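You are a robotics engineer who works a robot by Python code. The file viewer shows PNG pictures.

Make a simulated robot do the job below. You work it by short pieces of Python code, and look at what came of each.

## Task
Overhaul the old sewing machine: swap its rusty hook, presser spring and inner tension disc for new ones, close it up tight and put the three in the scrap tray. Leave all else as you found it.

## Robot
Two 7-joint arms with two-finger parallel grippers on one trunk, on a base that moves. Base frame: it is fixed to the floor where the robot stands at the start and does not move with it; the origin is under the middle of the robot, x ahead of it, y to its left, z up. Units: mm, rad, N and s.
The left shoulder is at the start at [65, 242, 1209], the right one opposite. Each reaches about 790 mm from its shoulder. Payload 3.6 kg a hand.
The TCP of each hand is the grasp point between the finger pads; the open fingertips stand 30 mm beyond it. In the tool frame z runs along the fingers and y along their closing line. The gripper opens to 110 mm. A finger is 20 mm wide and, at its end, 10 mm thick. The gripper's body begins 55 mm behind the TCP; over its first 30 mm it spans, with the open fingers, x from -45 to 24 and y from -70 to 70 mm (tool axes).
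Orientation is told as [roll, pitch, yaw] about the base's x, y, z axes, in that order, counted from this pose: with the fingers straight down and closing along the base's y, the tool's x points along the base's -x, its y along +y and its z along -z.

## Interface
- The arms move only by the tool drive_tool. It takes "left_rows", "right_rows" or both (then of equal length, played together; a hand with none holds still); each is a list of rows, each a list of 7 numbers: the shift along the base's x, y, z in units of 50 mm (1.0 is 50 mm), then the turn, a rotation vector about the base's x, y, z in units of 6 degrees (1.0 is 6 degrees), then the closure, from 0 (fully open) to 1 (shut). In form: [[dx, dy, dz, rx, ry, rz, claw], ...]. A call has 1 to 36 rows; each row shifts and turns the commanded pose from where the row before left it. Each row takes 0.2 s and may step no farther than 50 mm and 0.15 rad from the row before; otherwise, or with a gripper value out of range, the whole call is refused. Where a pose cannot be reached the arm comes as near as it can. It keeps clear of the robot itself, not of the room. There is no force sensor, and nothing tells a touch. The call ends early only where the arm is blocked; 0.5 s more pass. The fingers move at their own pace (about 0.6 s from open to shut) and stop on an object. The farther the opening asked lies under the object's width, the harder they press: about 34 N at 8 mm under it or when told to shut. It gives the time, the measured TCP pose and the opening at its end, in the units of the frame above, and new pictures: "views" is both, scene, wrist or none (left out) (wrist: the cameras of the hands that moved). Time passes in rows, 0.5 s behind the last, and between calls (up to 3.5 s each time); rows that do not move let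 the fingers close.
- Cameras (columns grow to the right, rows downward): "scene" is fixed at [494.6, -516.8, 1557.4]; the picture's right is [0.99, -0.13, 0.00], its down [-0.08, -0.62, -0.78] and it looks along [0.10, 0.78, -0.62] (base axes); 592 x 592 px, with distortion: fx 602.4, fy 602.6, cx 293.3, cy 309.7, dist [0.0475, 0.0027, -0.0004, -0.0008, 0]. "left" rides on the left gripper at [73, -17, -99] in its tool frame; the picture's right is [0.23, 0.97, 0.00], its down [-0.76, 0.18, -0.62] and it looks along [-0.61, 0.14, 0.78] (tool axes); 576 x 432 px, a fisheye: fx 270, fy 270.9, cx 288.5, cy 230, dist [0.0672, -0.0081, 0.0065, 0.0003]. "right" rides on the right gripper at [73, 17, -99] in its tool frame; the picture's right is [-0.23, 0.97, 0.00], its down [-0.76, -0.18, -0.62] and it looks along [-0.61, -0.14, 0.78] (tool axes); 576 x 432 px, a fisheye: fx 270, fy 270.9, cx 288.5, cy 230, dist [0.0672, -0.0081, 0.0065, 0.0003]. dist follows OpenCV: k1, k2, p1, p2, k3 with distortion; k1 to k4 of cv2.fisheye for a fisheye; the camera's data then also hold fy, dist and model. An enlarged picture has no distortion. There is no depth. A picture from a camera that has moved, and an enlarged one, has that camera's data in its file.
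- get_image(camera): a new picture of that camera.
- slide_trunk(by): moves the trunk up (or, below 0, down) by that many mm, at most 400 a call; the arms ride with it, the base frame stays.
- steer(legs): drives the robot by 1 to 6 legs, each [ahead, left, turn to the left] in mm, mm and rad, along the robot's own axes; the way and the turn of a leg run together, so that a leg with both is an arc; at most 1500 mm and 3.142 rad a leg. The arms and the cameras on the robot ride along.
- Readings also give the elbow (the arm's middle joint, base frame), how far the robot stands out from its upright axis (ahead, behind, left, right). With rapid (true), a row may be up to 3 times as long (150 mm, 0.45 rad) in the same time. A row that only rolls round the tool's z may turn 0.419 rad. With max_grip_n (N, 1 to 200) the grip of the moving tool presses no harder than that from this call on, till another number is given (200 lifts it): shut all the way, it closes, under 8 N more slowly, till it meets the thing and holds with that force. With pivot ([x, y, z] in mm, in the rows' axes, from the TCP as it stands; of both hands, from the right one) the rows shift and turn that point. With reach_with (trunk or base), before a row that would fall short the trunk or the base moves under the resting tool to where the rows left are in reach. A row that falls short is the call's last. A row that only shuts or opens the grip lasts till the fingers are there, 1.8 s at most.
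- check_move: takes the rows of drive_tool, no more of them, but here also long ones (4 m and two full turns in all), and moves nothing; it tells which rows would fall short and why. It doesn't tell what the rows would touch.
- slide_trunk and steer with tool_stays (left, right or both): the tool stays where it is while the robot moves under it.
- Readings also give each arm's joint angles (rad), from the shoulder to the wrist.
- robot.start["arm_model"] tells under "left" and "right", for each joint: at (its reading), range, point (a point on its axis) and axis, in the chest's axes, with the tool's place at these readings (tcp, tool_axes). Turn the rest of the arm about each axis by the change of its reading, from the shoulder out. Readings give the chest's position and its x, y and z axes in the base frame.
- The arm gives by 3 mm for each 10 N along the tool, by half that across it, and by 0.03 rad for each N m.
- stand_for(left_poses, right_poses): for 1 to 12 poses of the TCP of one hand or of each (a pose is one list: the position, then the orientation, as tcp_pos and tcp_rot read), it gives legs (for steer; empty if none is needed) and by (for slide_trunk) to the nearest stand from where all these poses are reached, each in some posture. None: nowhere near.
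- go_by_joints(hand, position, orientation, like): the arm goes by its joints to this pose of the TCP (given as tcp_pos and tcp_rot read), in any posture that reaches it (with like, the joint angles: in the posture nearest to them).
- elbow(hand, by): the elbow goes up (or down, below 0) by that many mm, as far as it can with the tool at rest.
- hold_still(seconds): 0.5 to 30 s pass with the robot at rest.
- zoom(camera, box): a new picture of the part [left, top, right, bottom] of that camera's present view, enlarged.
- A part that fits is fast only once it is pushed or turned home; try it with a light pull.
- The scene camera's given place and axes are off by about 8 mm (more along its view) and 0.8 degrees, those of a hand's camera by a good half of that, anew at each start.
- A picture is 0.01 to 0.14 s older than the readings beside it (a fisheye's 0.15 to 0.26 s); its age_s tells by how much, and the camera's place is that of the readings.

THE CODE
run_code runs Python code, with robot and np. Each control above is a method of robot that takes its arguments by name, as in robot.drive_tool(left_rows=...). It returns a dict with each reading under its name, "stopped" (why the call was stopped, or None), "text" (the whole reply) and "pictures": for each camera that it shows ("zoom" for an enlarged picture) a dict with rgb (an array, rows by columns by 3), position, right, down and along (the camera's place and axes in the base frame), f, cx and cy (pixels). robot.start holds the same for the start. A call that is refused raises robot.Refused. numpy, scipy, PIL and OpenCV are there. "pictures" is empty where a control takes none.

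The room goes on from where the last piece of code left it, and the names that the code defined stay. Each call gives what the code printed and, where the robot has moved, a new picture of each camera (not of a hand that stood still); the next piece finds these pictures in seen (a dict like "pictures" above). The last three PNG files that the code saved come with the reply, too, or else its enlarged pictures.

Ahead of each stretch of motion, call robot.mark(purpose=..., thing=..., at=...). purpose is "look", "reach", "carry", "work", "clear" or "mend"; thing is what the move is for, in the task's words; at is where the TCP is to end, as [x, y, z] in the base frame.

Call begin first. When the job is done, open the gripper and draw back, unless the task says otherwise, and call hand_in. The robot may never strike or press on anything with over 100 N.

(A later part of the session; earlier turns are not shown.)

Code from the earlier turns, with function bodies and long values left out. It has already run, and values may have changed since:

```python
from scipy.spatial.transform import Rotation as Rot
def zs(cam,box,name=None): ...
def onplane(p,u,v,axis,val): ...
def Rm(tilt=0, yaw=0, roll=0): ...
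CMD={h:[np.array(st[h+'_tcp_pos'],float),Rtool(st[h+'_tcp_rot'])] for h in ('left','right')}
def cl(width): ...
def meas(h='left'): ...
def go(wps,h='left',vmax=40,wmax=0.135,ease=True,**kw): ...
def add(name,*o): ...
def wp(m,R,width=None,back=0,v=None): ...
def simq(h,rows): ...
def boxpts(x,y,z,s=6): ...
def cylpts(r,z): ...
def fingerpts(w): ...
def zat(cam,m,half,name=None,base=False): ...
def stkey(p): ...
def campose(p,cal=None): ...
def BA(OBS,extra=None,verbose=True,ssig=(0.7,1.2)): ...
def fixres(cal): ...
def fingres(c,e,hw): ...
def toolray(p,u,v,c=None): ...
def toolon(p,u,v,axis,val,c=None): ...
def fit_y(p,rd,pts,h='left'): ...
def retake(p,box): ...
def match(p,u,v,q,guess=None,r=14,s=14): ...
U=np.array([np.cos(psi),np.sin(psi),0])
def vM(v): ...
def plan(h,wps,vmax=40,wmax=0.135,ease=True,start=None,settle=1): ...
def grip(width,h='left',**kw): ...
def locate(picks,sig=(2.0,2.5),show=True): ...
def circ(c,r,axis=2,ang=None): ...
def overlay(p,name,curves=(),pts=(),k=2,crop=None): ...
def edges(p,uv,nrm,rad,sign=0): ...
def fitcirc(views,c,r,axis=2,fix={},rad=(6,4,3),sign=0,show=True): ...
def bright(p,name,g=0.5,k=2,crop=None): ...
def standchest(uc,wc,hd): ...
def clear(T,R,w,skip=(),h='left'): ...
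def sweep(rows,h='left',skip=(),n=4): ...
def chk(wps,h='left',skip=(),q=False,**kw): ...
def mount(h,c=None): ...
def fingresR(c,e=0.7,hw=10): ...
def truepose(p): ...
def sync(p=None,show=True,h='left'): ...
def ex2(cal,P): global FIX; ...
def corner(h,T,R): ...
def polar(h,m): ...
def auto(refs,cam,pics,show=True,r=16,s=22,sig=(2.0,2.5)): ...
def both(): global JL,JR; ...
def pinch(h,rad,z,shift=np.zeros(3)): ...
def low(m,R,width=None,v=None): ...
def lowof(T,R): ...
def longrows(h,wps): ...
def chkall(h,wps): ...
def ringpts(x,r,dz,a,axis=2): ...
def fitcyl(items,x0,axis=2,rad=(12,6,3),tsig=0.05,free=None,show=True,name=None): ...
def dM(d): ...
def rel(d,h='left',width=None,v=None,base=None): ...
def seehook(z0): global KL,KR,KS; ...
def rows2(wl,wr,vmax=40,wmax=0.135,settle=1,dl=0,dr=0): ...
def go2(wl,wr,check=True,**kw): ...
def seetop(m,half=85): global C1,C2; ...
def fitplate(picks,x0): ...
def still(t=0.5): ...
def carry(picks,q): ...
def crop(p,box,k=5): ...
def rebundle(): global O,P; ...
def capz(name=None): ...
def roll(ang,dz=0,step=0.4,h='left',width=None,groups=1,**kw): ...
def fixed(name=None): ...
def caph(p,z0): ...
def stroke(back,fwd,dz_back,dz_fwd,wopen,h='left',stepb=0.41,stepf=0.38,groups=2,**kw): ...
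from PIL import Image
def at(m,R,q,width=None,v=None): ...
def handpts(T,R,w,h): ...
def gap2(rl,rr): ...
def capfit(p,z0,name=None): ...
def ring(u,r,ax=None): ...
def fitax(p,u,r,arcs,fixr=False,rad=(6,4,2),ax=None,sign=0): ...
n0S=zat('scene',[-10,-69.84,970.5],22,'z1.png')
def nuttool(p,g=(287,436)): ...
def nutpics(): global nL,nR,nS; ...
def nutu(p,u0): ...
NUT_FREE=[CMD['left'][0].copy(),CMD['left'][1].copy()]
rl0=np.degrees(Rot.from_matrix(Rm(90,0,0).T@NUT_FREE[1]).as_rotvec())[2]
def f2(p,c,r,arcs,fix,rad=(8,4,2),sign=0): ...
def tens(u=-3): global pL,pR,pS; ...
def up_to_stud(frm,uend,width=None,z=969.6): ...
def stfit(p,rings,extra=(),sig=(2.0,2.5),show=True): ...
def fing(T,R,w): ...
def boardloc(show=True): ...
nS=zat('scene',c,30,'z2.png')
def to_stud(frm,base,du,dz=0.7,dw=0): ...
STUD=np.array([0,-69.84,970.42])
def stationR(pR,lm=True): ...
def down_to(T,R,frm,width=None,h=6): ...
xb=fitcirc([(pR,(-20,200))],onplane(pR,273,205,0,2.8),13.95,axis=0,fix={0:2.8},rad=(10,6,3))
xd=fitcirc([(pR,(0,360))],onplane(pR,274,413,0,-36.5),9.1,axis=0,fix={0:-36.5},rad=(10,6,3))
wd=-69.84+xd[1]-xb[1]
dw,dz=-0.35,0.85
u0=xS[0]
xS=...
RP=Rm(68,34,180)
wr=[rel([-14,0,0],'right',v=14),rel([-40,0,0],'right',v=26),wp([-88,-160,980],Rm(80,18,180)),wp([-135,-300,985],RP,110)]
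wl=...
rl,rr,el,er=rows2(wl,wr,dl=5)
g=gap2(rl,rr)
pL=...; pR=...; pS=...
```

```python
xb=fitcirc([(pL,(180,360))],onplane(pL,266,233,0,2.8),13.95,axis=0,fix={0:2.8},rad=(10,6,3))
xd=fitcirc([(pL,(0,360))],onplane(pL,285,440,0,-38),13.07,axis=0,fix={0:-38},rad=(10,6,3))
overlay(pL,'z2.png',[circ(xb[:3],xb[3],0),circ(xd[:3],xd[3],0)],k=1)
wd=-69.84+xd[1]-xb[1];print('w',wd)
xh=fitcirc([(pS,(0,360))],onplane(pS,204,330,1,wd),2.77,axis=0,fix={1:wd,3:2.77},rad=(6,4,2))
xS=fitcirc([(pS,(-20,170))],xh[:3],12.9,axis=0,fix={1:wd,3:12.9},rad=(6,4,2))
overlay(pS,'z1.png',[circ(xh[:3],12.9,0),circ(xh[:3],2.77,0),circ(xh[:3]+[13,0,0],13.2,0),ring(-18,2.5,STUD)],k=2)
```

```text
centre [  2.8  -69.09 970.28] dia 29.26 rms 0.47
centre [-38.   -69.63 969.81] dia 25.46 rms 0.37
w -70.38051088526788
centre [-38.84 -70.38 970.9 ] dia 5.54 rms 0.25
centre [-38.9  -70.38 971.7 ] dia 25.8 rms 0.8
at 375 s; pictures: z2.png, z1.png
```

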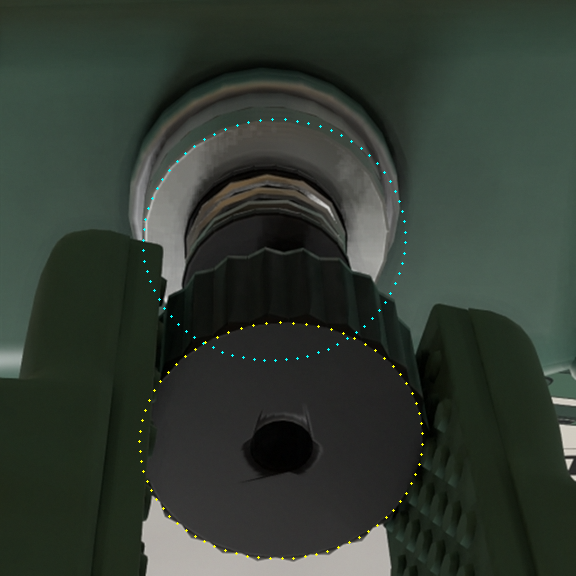

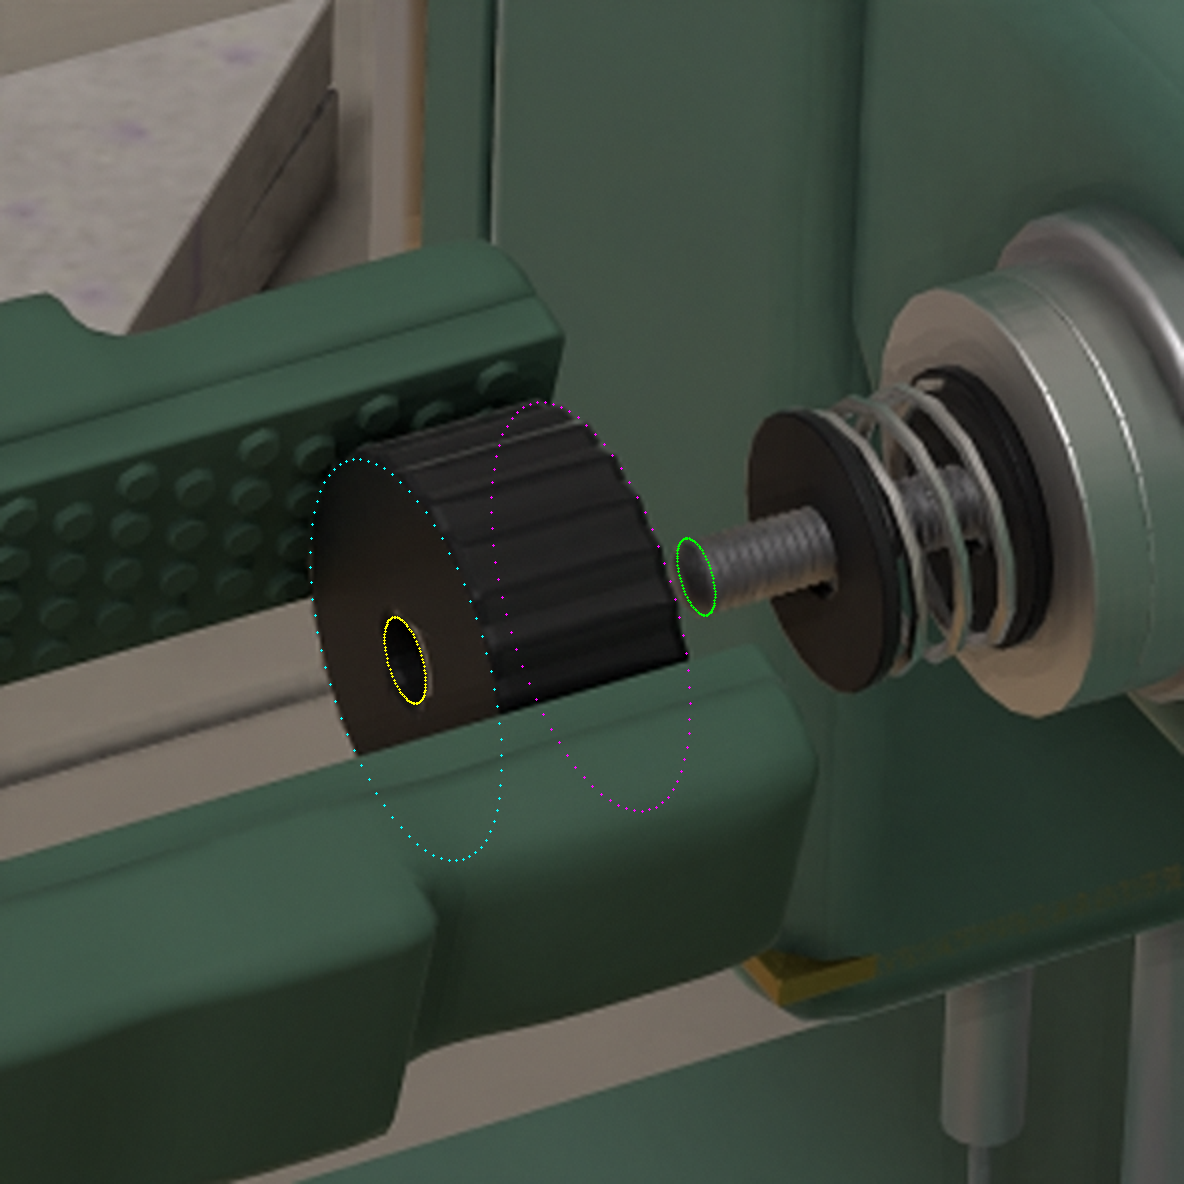

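```python
xb=fitcirc([(pL,(180,360))],onplane(pL,266.5,232,0,2.8),13.95,axis=0,fix={0:2.8,3:13.95},rad=(5,3,2))
xw=fitcirc([(pL,(200,340))],onplane(pL,266.5,288,0,-9.4),9.1,axis=0,fix={0:-9.4,3:9.1},rad=(5,3,2))
xd=fitcirc([(pL,(0,360))],onplane(pL,285,440,0,-38.5),13.07,axis=0,fix={0:-38.5,3:13.07},rad=(5,3,2))
xk=fitcirc([(pL,(0,360))],onplane(pL,282,446,0,-38.5),2.8,axis=0,fix={0:-38.5},rad=(5,3,2))
overlay(pL,'z2.png',[circ(x[:3],x[3],0) for x in (xb,xw,xd,xk)],k=2)
for wd in (-69.84+xd[1]-xb[1],-69.84+xk[1]-xw[1]):
    xh=fitcirc([(pS,(0,360))],onplane(pS,204,330,1,wd),2.77,axis=0,fix={1:wd,3:2.77},rad=(6,4,2))
```

```text
centre [  2.8  -70.01 968.16] dia 27.9 rms 0.77
centre [ -9.4  -69.93 968.6 ] dia 18.2 rms 0.39
centre [-38.5  -69.57 969.13] dia 26.14 rms 0.86
centre [-38.5  -69.6  969.41] dia 5.61 rms 0.22
centre [-38.32 -69.41 970.1 ] dia 5.54 rms 0.23
centre [-38.37 -69.51 970.19] dia 5.54 rms 0.24
at 375 s; pictures: z2.png
```

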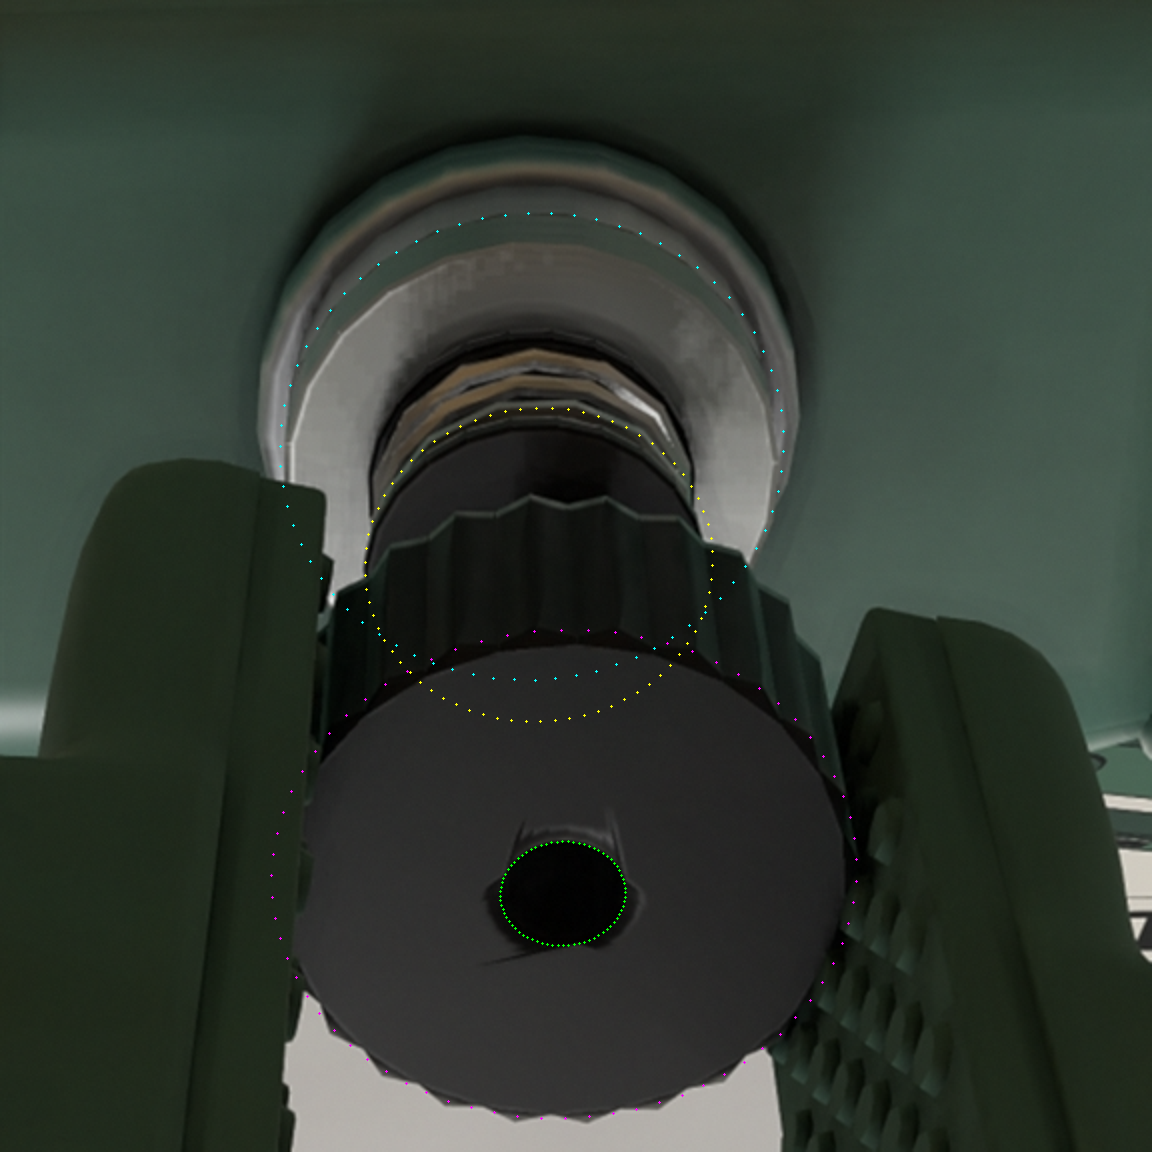

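```python
go([rel([3,-0.25,0.1],'left',v=3),rel([14.3,-0.25,0.1],'left',v=3)],h='left',ease=False)
still();nutpics();a=nutu(nS,-25.2);print(a,nutu(nS,-27))
```

```text
left tipM [ -9.62 -70.05 973.18] err M [-1.22 -0.02  2.6 ] rot err mrad [5.6  1.07 1.93] w 25.4 q [ 0.36  0.33 -0.88  1.99 -0.65 -1.39  1.4 ] stopped None
(np.float64(-25.16), np.float64(-24.99)) (np.float64(-26.84), np.float64(-26.78))
at 377 s; pictures: scene, left, z2.png, z3.png, z1.png
```

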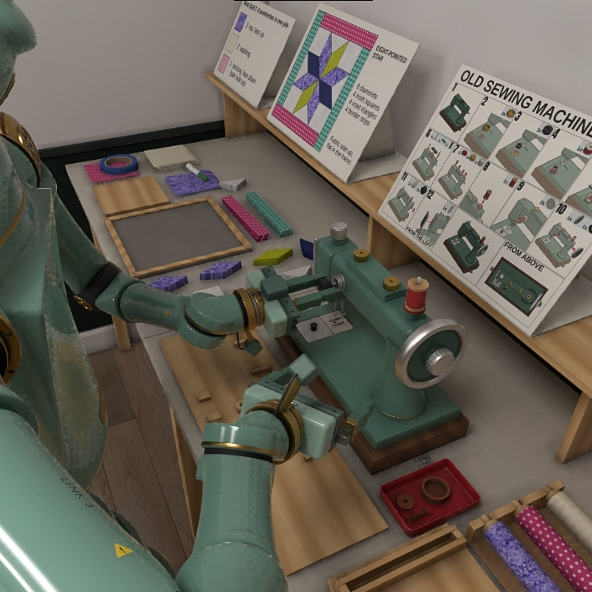

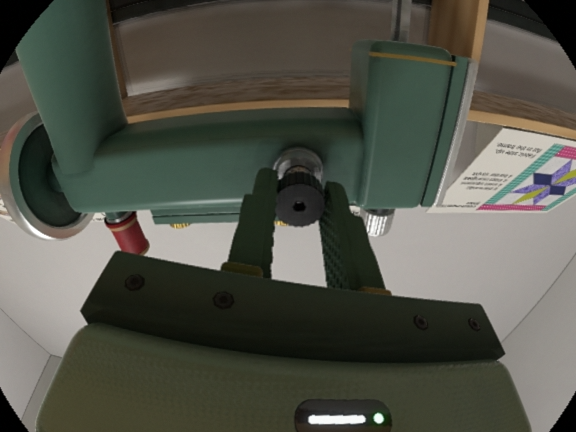

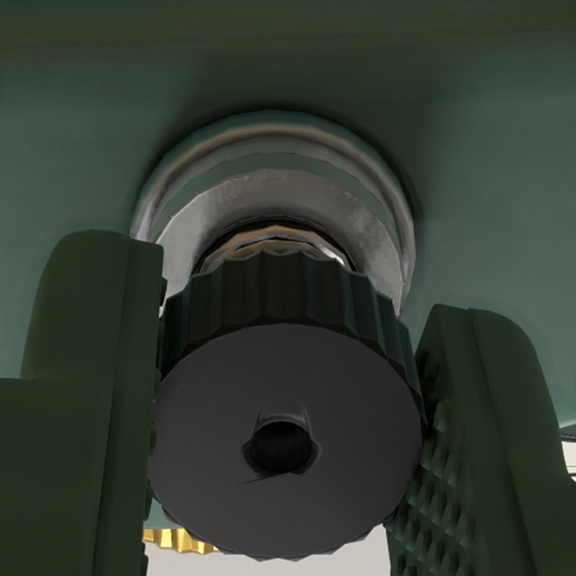

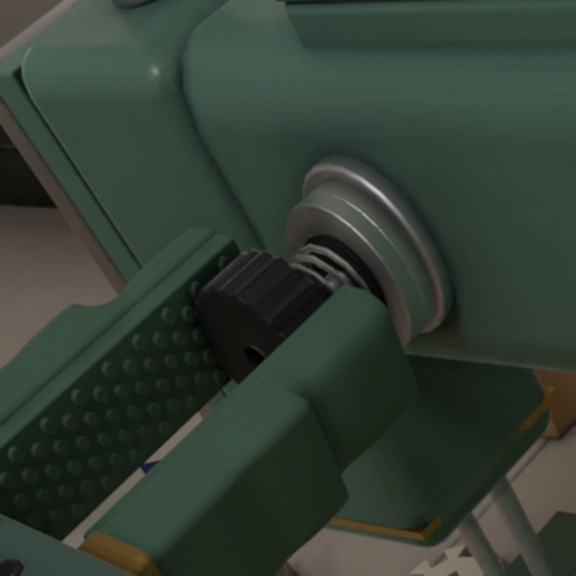

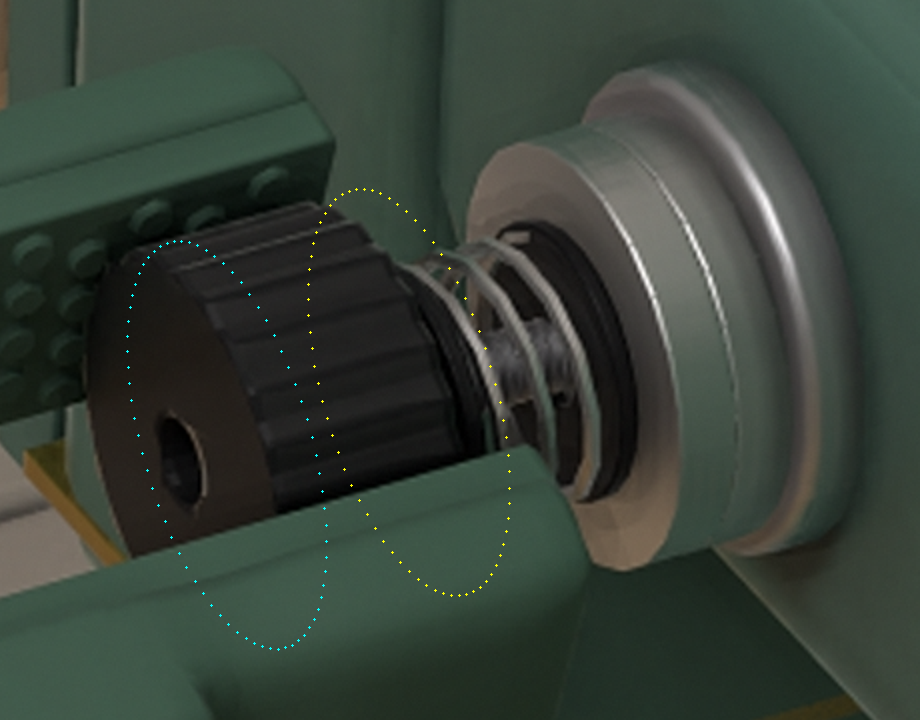

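```python
robot.mark(purpose='work',thing='tension nut',at=[float(x) for x in CMD['left'][0]+dM([3,0,0])])
roll(5.3,1.0,step=0.38,h='left',groups=2)
still();nutpics()
overlay(nS,'z1.png',[ring(-25.16,13.2),ring(-24.48,13.2),ring(-12.16,13.2),ring(-11.48,13.2)],k=3,crop=(120,170,400,460))
Image.fromarray(np.hstack([nS['rgb'][150:470,100:420],n0S['rgb'][150:470,100:420]])).resize((1280,640),Image.BICUBIC).save('z3.png')
```

```text
left tipM [ -9.91 -70.93 972.64] err M [-2.51 -0.87  2.1 ] rot err mrad [-2.78 -0.39  0.83] w 24.9 q [ 1.4   0.43 -2.08  1.98  0.54 -2.43 -2.59] stopped None
at 381 s; pictures: scene, left, z2.png, z1.png, z3.png
```

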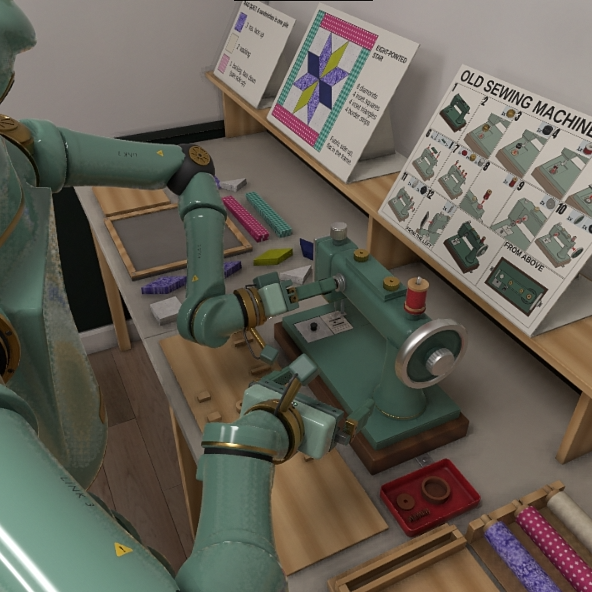

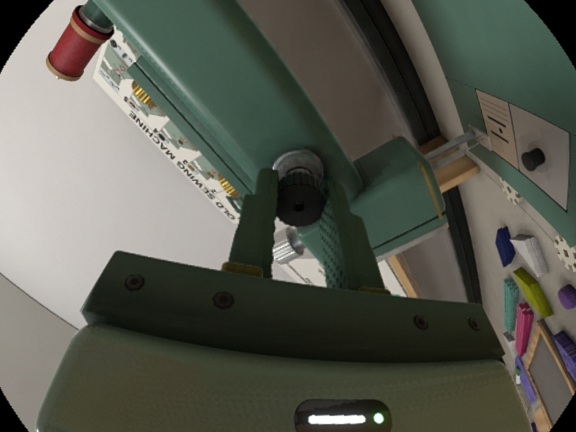

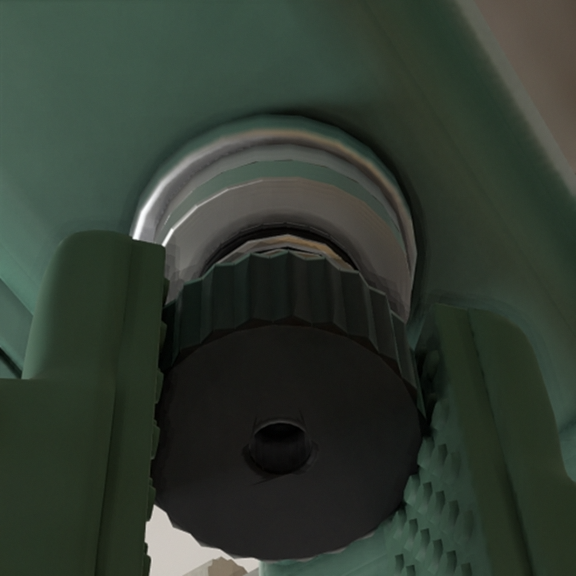

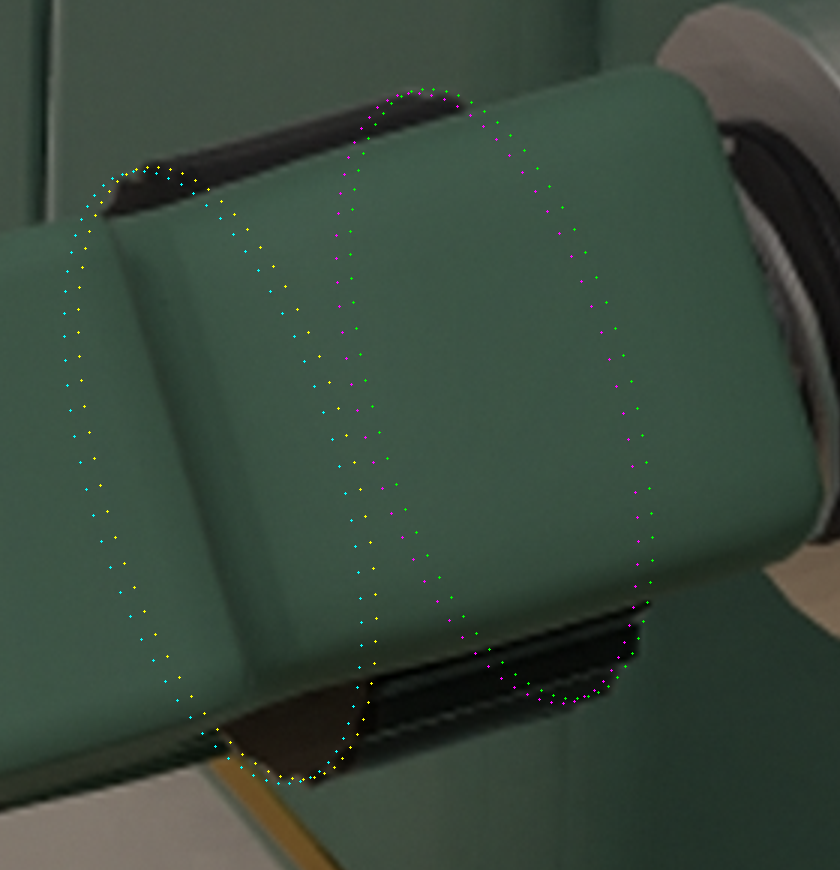

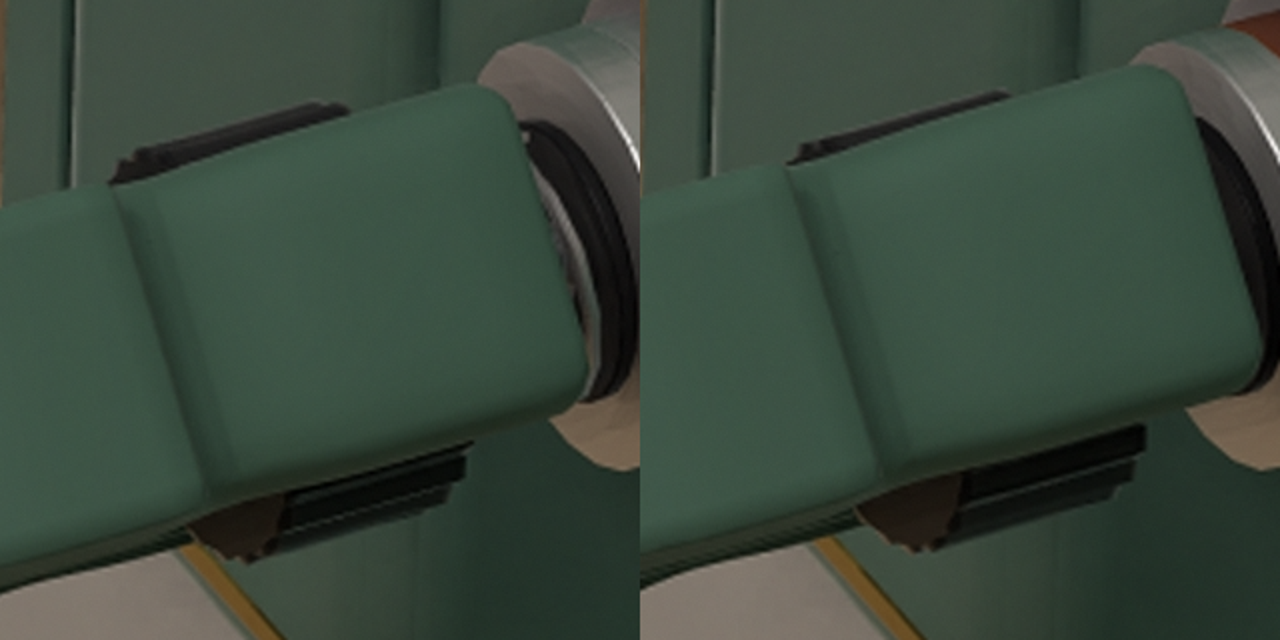

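```python
stroke(-5.55,5.55,-1.4,1.1,37,h='left',stepf=0.40)
stroke(-5.55,5.55,-0.4,1.1,37,h='left',stepf=0.40)
stroke(-5.55,5.55,-0.4,1.1,37,h='left',stepf=0.40)
still();nutpics()
overlay(nS,'z1.png',[ring(-22.36,13.2),ring(-9.36,13.2)],k=3,crop=(120,170,400,460))
Image.fromarray(np.hstack([nS['rgb'][150:470,100:420],n0S['rgb'][150:470,100:420]])).resize((1280,640),Image.BICUBIC).save('z3.png')
```

```text
left tipM [ -7.12 -70.15 972.8 ] err M [ 0.58 -0.13  2.2 ] rot err mrad [ 2.6  -0.66  2.6 ] w 24.9 q [ 1.4   0.43 -2.07  1.98  0.54 -2.43 -2.6 ] stopped None
left tipM [ -6.36 -69.78 971.9 ] err M [0.64 0.24 1.4 ] rot err mrad [2.46 2.82 2.32] w 25.1 q [ 1.4   0.43 -2.07  1.98  0.54 -2.42 -2.6 ] stopped None
left tipM [ -5.89 -70.22 972.32] err M [ 0.41 -0.24  1.8 ] rot err mrad [4.56 2.84 3.58] w 25.6 q [ 1.39  0.43 -2.06  1.98  0.52 -2.41 -2.62] stopped None
at 405 s; pictures: scene, z2.png, z1.png, z3.png
```

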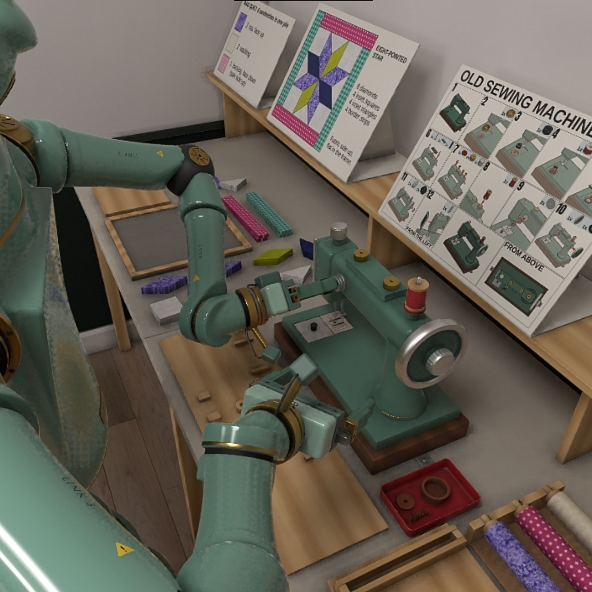

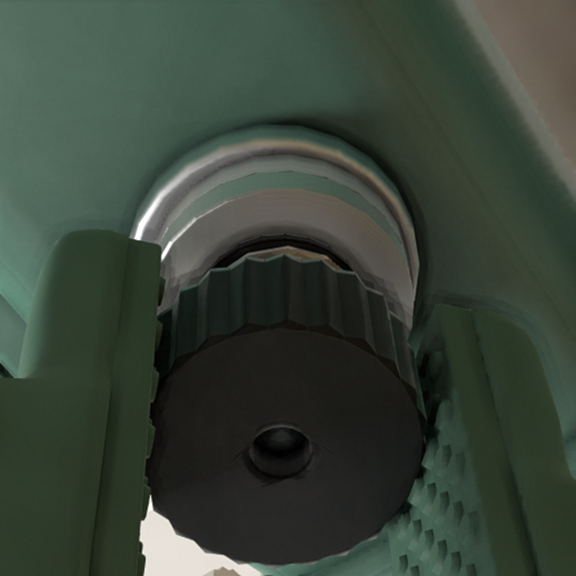

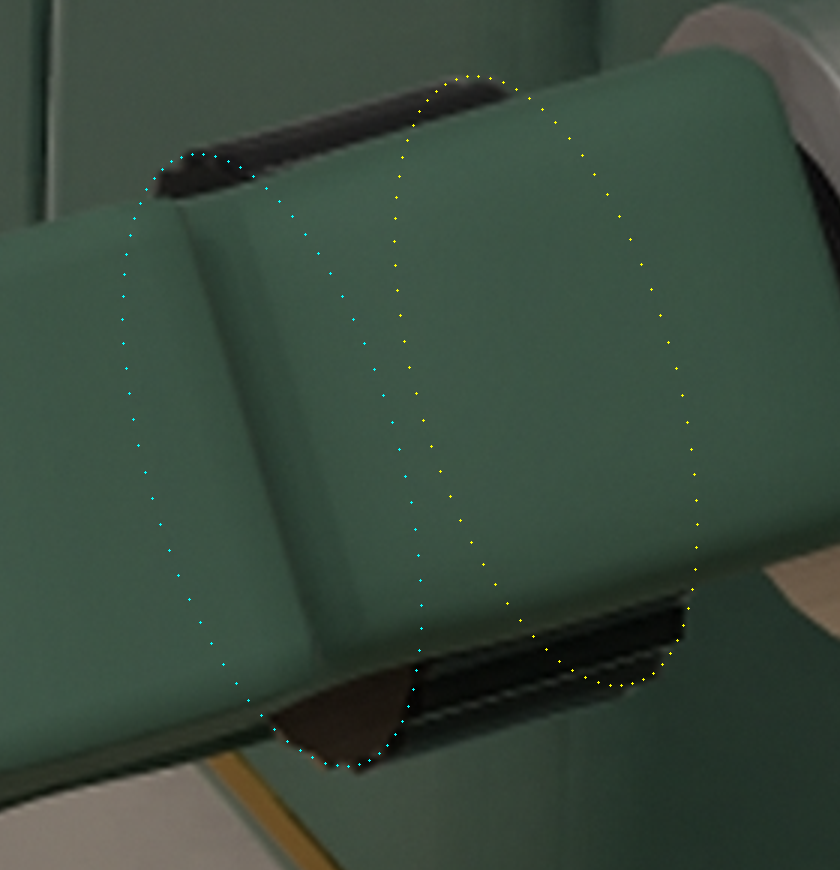

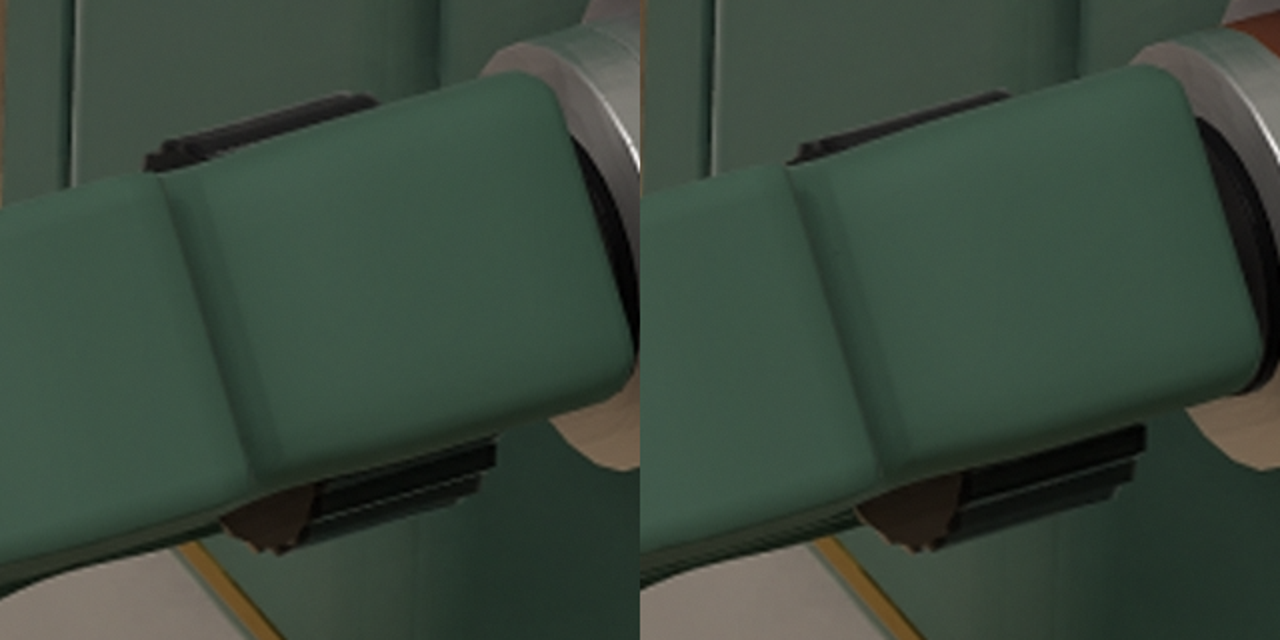

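```python
stroke(-5.3,3.0,-0.5,0.6,37,h='left',stepf=0.38)
still();nutpics();print(nutu(nS,-22.0));a=nL
def windup():
    T,R=meas('left');print('wind-up mrad',(1000*Rot.from_matrix(R@CMD['left'][1].T).as_rotvec()@U).round(1))
windup()
roll(1.1,0,step=0.19,h='left');still();windup();b=zs('left',[250,130,350,230]);s1=zat('scene',[-10,-69.84,970.5],22)
Image.fromarray(np.hstack([a['rgb'],b['rgb']])).save('z2.png')
Image.fromarray(np.hstack([nS['rgb'],s1['rgb']])).save('z3.png')
print(nutu(s1,-22.0))
```

```text
left tipM [ -5.95 -70.44 971.91] err M [ 0.25 -0.43  1.5 ] rot err mrad [0.44 5.27 2.7 ] w 25.2 q [ 0.91  0.53 -1.51  1.98 -0.09 -1.99 -0.98] stopped None
(np.float64(-22.0), np.float64(-21.88))
wind-up mrad 2.1
left tipM [ -5.92 -70.72 972.25] err M [ 0.28 -0.65  1.8 ] rot err mrad [-14.16  -1.14   0.87] w 25.1 q [ 1.14  0.52 -1.77  1.98  0.17 -2.2  -1.78] stopped None
wind-up mrad -9.8
(np.float64(-21.97), np.float64(-21.9))
at 414 s; pictures: scene, left, z1.png, z2.png, z3.png
```

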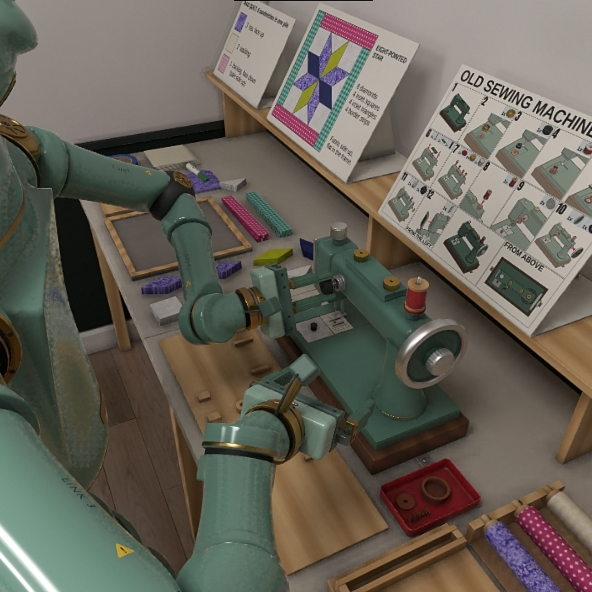

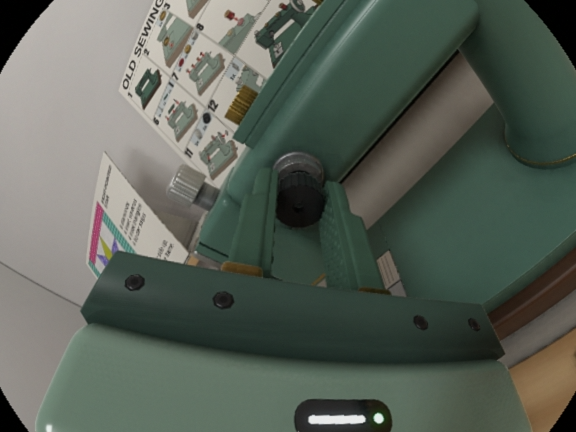

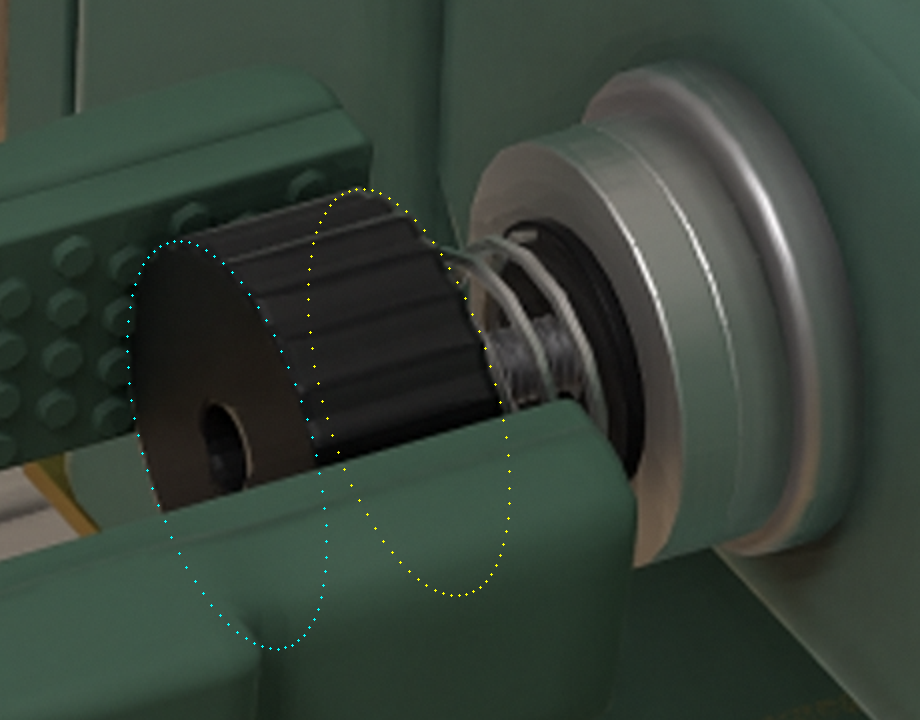

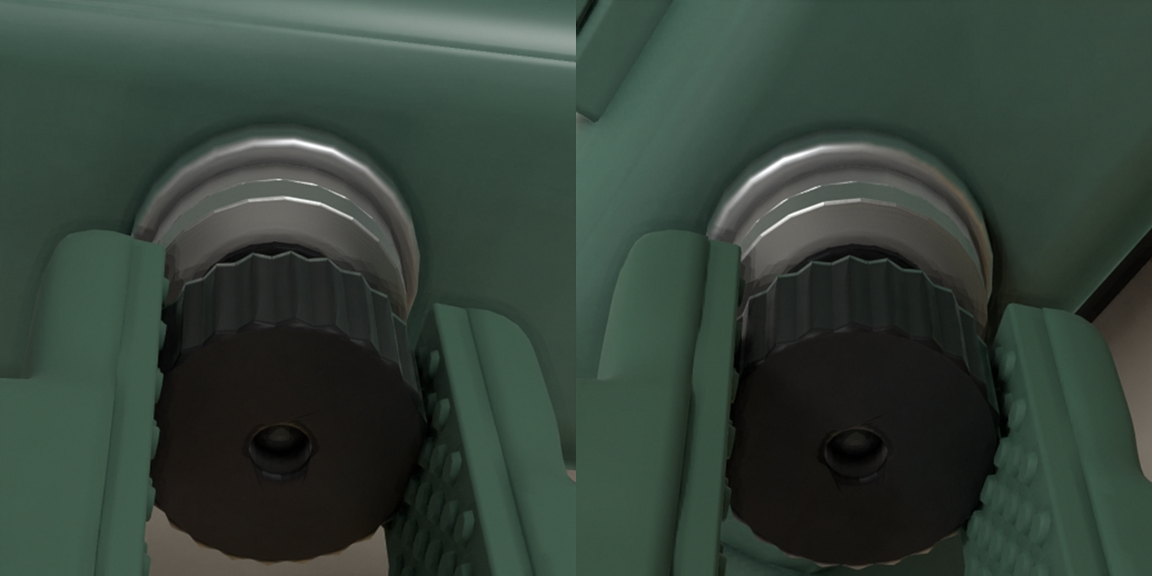

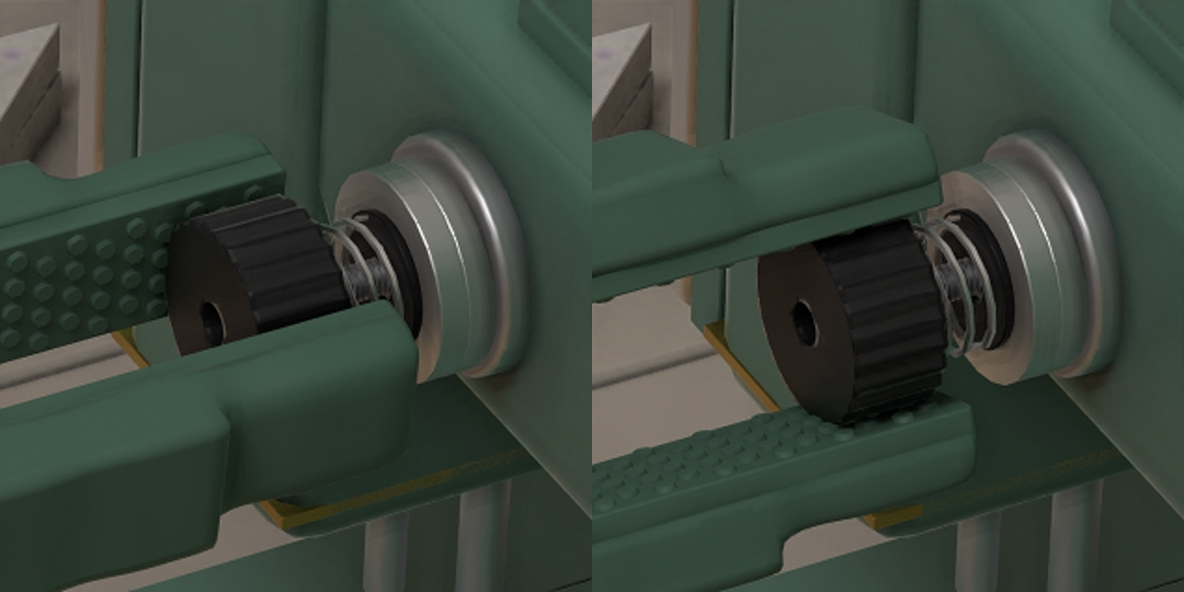

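```python
s1=zat('scene',[-15,-69.84,970.5],12);b=zs('left',[265,165,335,235])
roll(0.4,0,step=0.14,h='left');still();windup()
s2=zat('scene',[-15,-69.84,970.5],12);c=zs('left',[265,165,335,235])
g=lambda p:(255*(p['rgb']/255.)**0.55).astype(np.uint8)
Image.fromarray(np.hstack([g(s1),g(s2)])).save('z1.png')
Image.fromarray(np.hstack([g(b),g(c)])).save('z2.png')
print(nutu(s2,-22.0))
```

```text
left tipM [ -5.86 -70.54 972.07] err M [ 0.34 -0.46  1.6 ] rot err mrad [-3.52  1.75  0.34] w 25.4 q [ 1.24  0.49 -1.88  1.98  0.29 -2.27 -2.06] stopped None
wind-up mrad -0.8
(np.float64(-21.94), np.float64(-21.87))
at 415 s; pictures: scene, left, z1.png, z2.png
```

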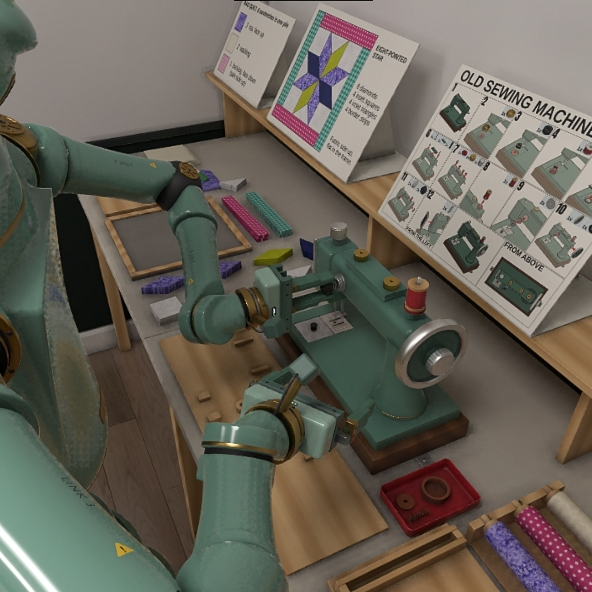

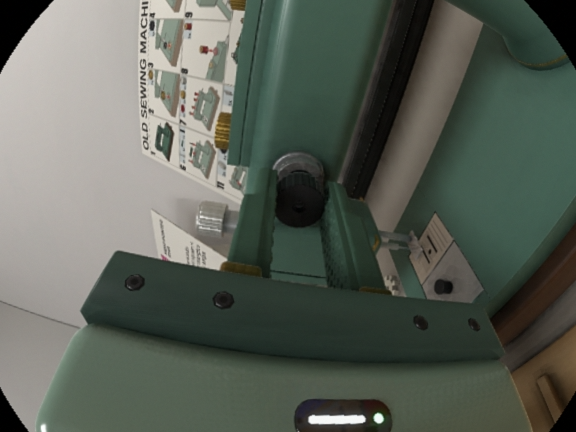

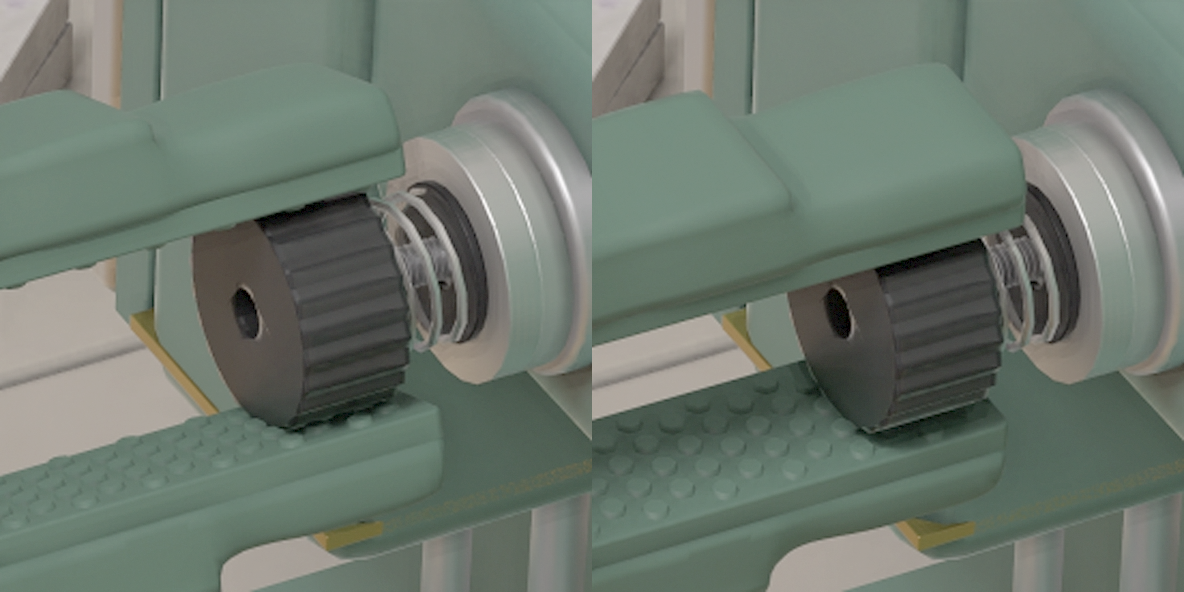

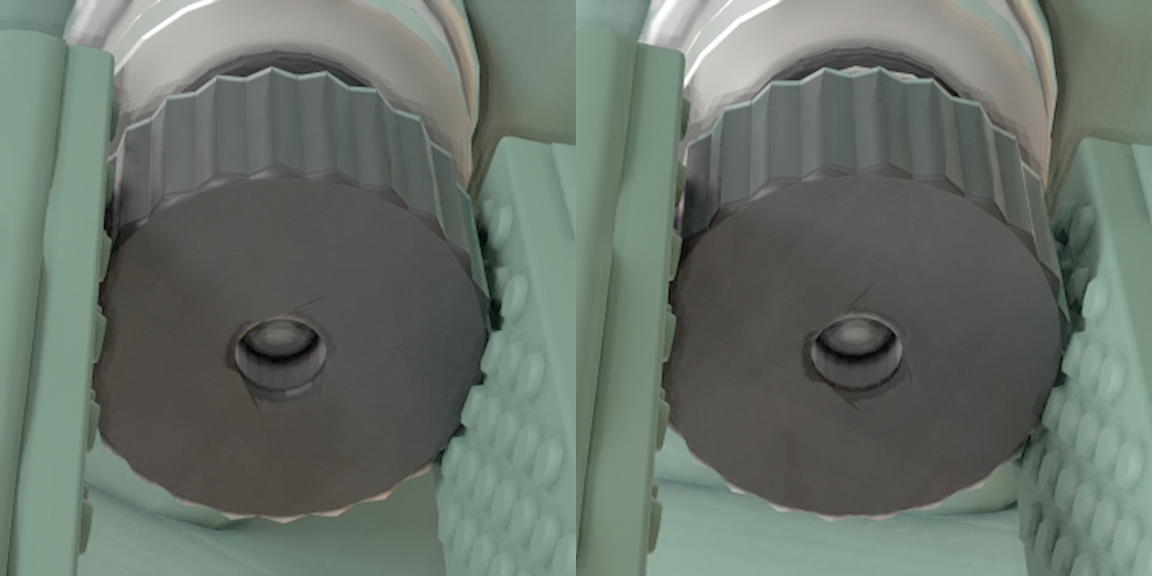

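```python
T,R=CMD['left'];ro=np.degrees(Rot.from_matrix(Rm(90,0,0).T@R).as_rotvec())[2];print(ro)
w=[rel([-14,0,0],'left',v=14),rel([-34,0,0],'left',v=22),wp([-85,-25,990],Rm(80,-10,ro),110),wp([-125,70,1010],Rm(68,-22,ro),110)]
robot.mark(purpose='clear',thing='tension nut',at=[float(x) for x in w[-1][0]])
grip(40,'left')
ok=chk(w,'left',q=True,skip=('tension',));rows,_=plan('left',w);g=gap2(rows,[]);print(g)
if ok and g.min()>30:
    go(w,h='left')
    still(1.0)
    a=zat('scene',[10,-50,985],48,'z1.png')
    b=zat('scene',[10,0,820],34,'z2.png')
    c=zat('scene',[0,-383,770],58,'z3.png')
    nS=zat('scene',[-10,-69.84,970.5],22);print(nutu(nS,-22.0));capfit(capz(),1038.4)
```

```text
-87.83662361046586
left tipM [ -5.48 -70.36 972.8 ] err M [ 0.72 -0.28  2.3 ] rot err mrad [-1.3   1.45  0.31] w 39.9 q [ 1.24  0.49 -1.88  1.98  0.29 -2.27 -2.06] stopped None
9 rows: left hand would fall short: row 6, 7, 8 (row 6: joint 4 at its end (1 is at the shoulder); short by 37.0 mm and 0.105 rad; the last pose is in reach with the trunk moved by 100.0 mm; with reach_with the robot looks for a place from which the rows are in reach)
clearance [(29.7, ('fing', 'arm'), 1), (37.4, ('fing', 'head'), 1), (40.7, ('fing', 'brass'), 1), (59.3, ('fing', 'cap'), 1)]
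    [ 1.22  0.49 -1.88  1.99  0.28 -2.3  -2.06] 0.0
    [ 1.25  0.68 -1.94  2.35  0.3  -2.3  -2.12] 0.0
    [ 1.73  1.31 -2.57  2.51 -0.63 -1.31 -2.26] 0.336
[ 74.  73.  90. 131. 176. 223. 270. 293. 293.]
at 416 s; pictures: scene, left
```

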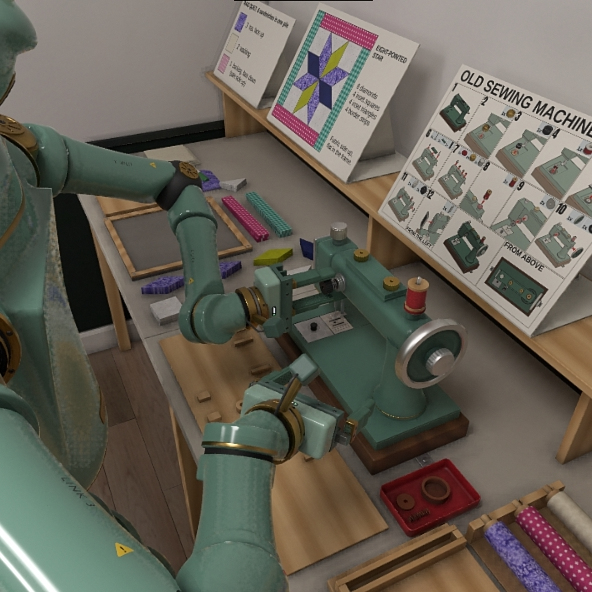

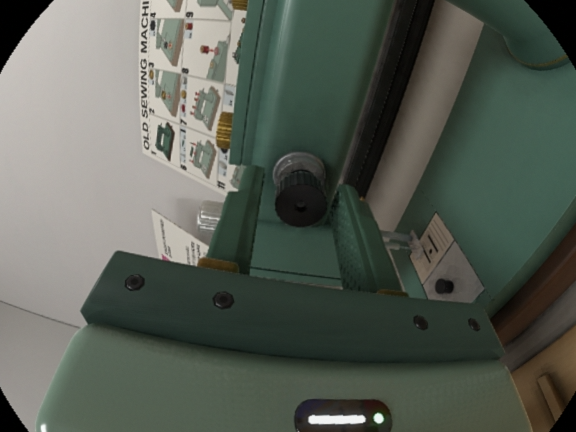

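```python
w=[rel([-14,0,0],'left',v=14),rel([-34,0,0],'left',v=22),wp([-80,-58,958],Rm(84,-3,ro),110),wp([-130,-40,935],Rm(72,-8,ro),110)]
ok=chk(w,'left',q=True,skip=());rows,_=plan('left',w);g=gap2(rows,[]);print(g)
if ok and g.min()>30:
    robot.mark(purpose='clear',thing='tension nut',at=[float(x) for x in w[-1][0]])
    go(w,h='left')
    still(1.0)
    a=zat('scene',[10,-50,985],48,'z1.png')
    b=zat('scene',[10,0,820],34,'z2.png')
    c=zat('scene',[0,-383,770],58,'z3.png')
    nS=zat('scene',[-10,-69.84,970.5],22);print(nutu(nS,-22.0));capfit(capz(),1038.4)
```

```text
7 rows: every row is in reach
clearance [(4.2, ('fing', 'tension'), 1), (29.7, ('fing', 'arm'), 1), (37.4, ('fing', 'head'), 1), (40.7, ('fing', 'brass'), 1)]
    [ 1.22  0.49 -1.88  1.99  0.28 -2.3  -2.06] 0.0
    [ 1.09  0.57 -1.87  2.25  0.32 -2.43 -2.08] 0.0
    [ 1.06  0.65 -1.91  2.41  0.38 -2.4  -2.11] 0.0
[ 74.  73.  85. 111. 137. 150. 150.]
left tipM [-129.84  -40.49  936.28] err M [ 0.14 -0.44  1.18] rot err mrad [ 0.72 -3.5  -1.59] w 109.8 q [ 1.07  0.66 -1.92  2.42  0.38 -2.4  -2.1 ] stopped None
(np.float64(-21.93), np.float64(-21.93))
cap top [np.float64(1038.45), np.float64(1038.25)]
at 418 s; pictures: scene, left, z1.png, z2.png, z3.png
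```

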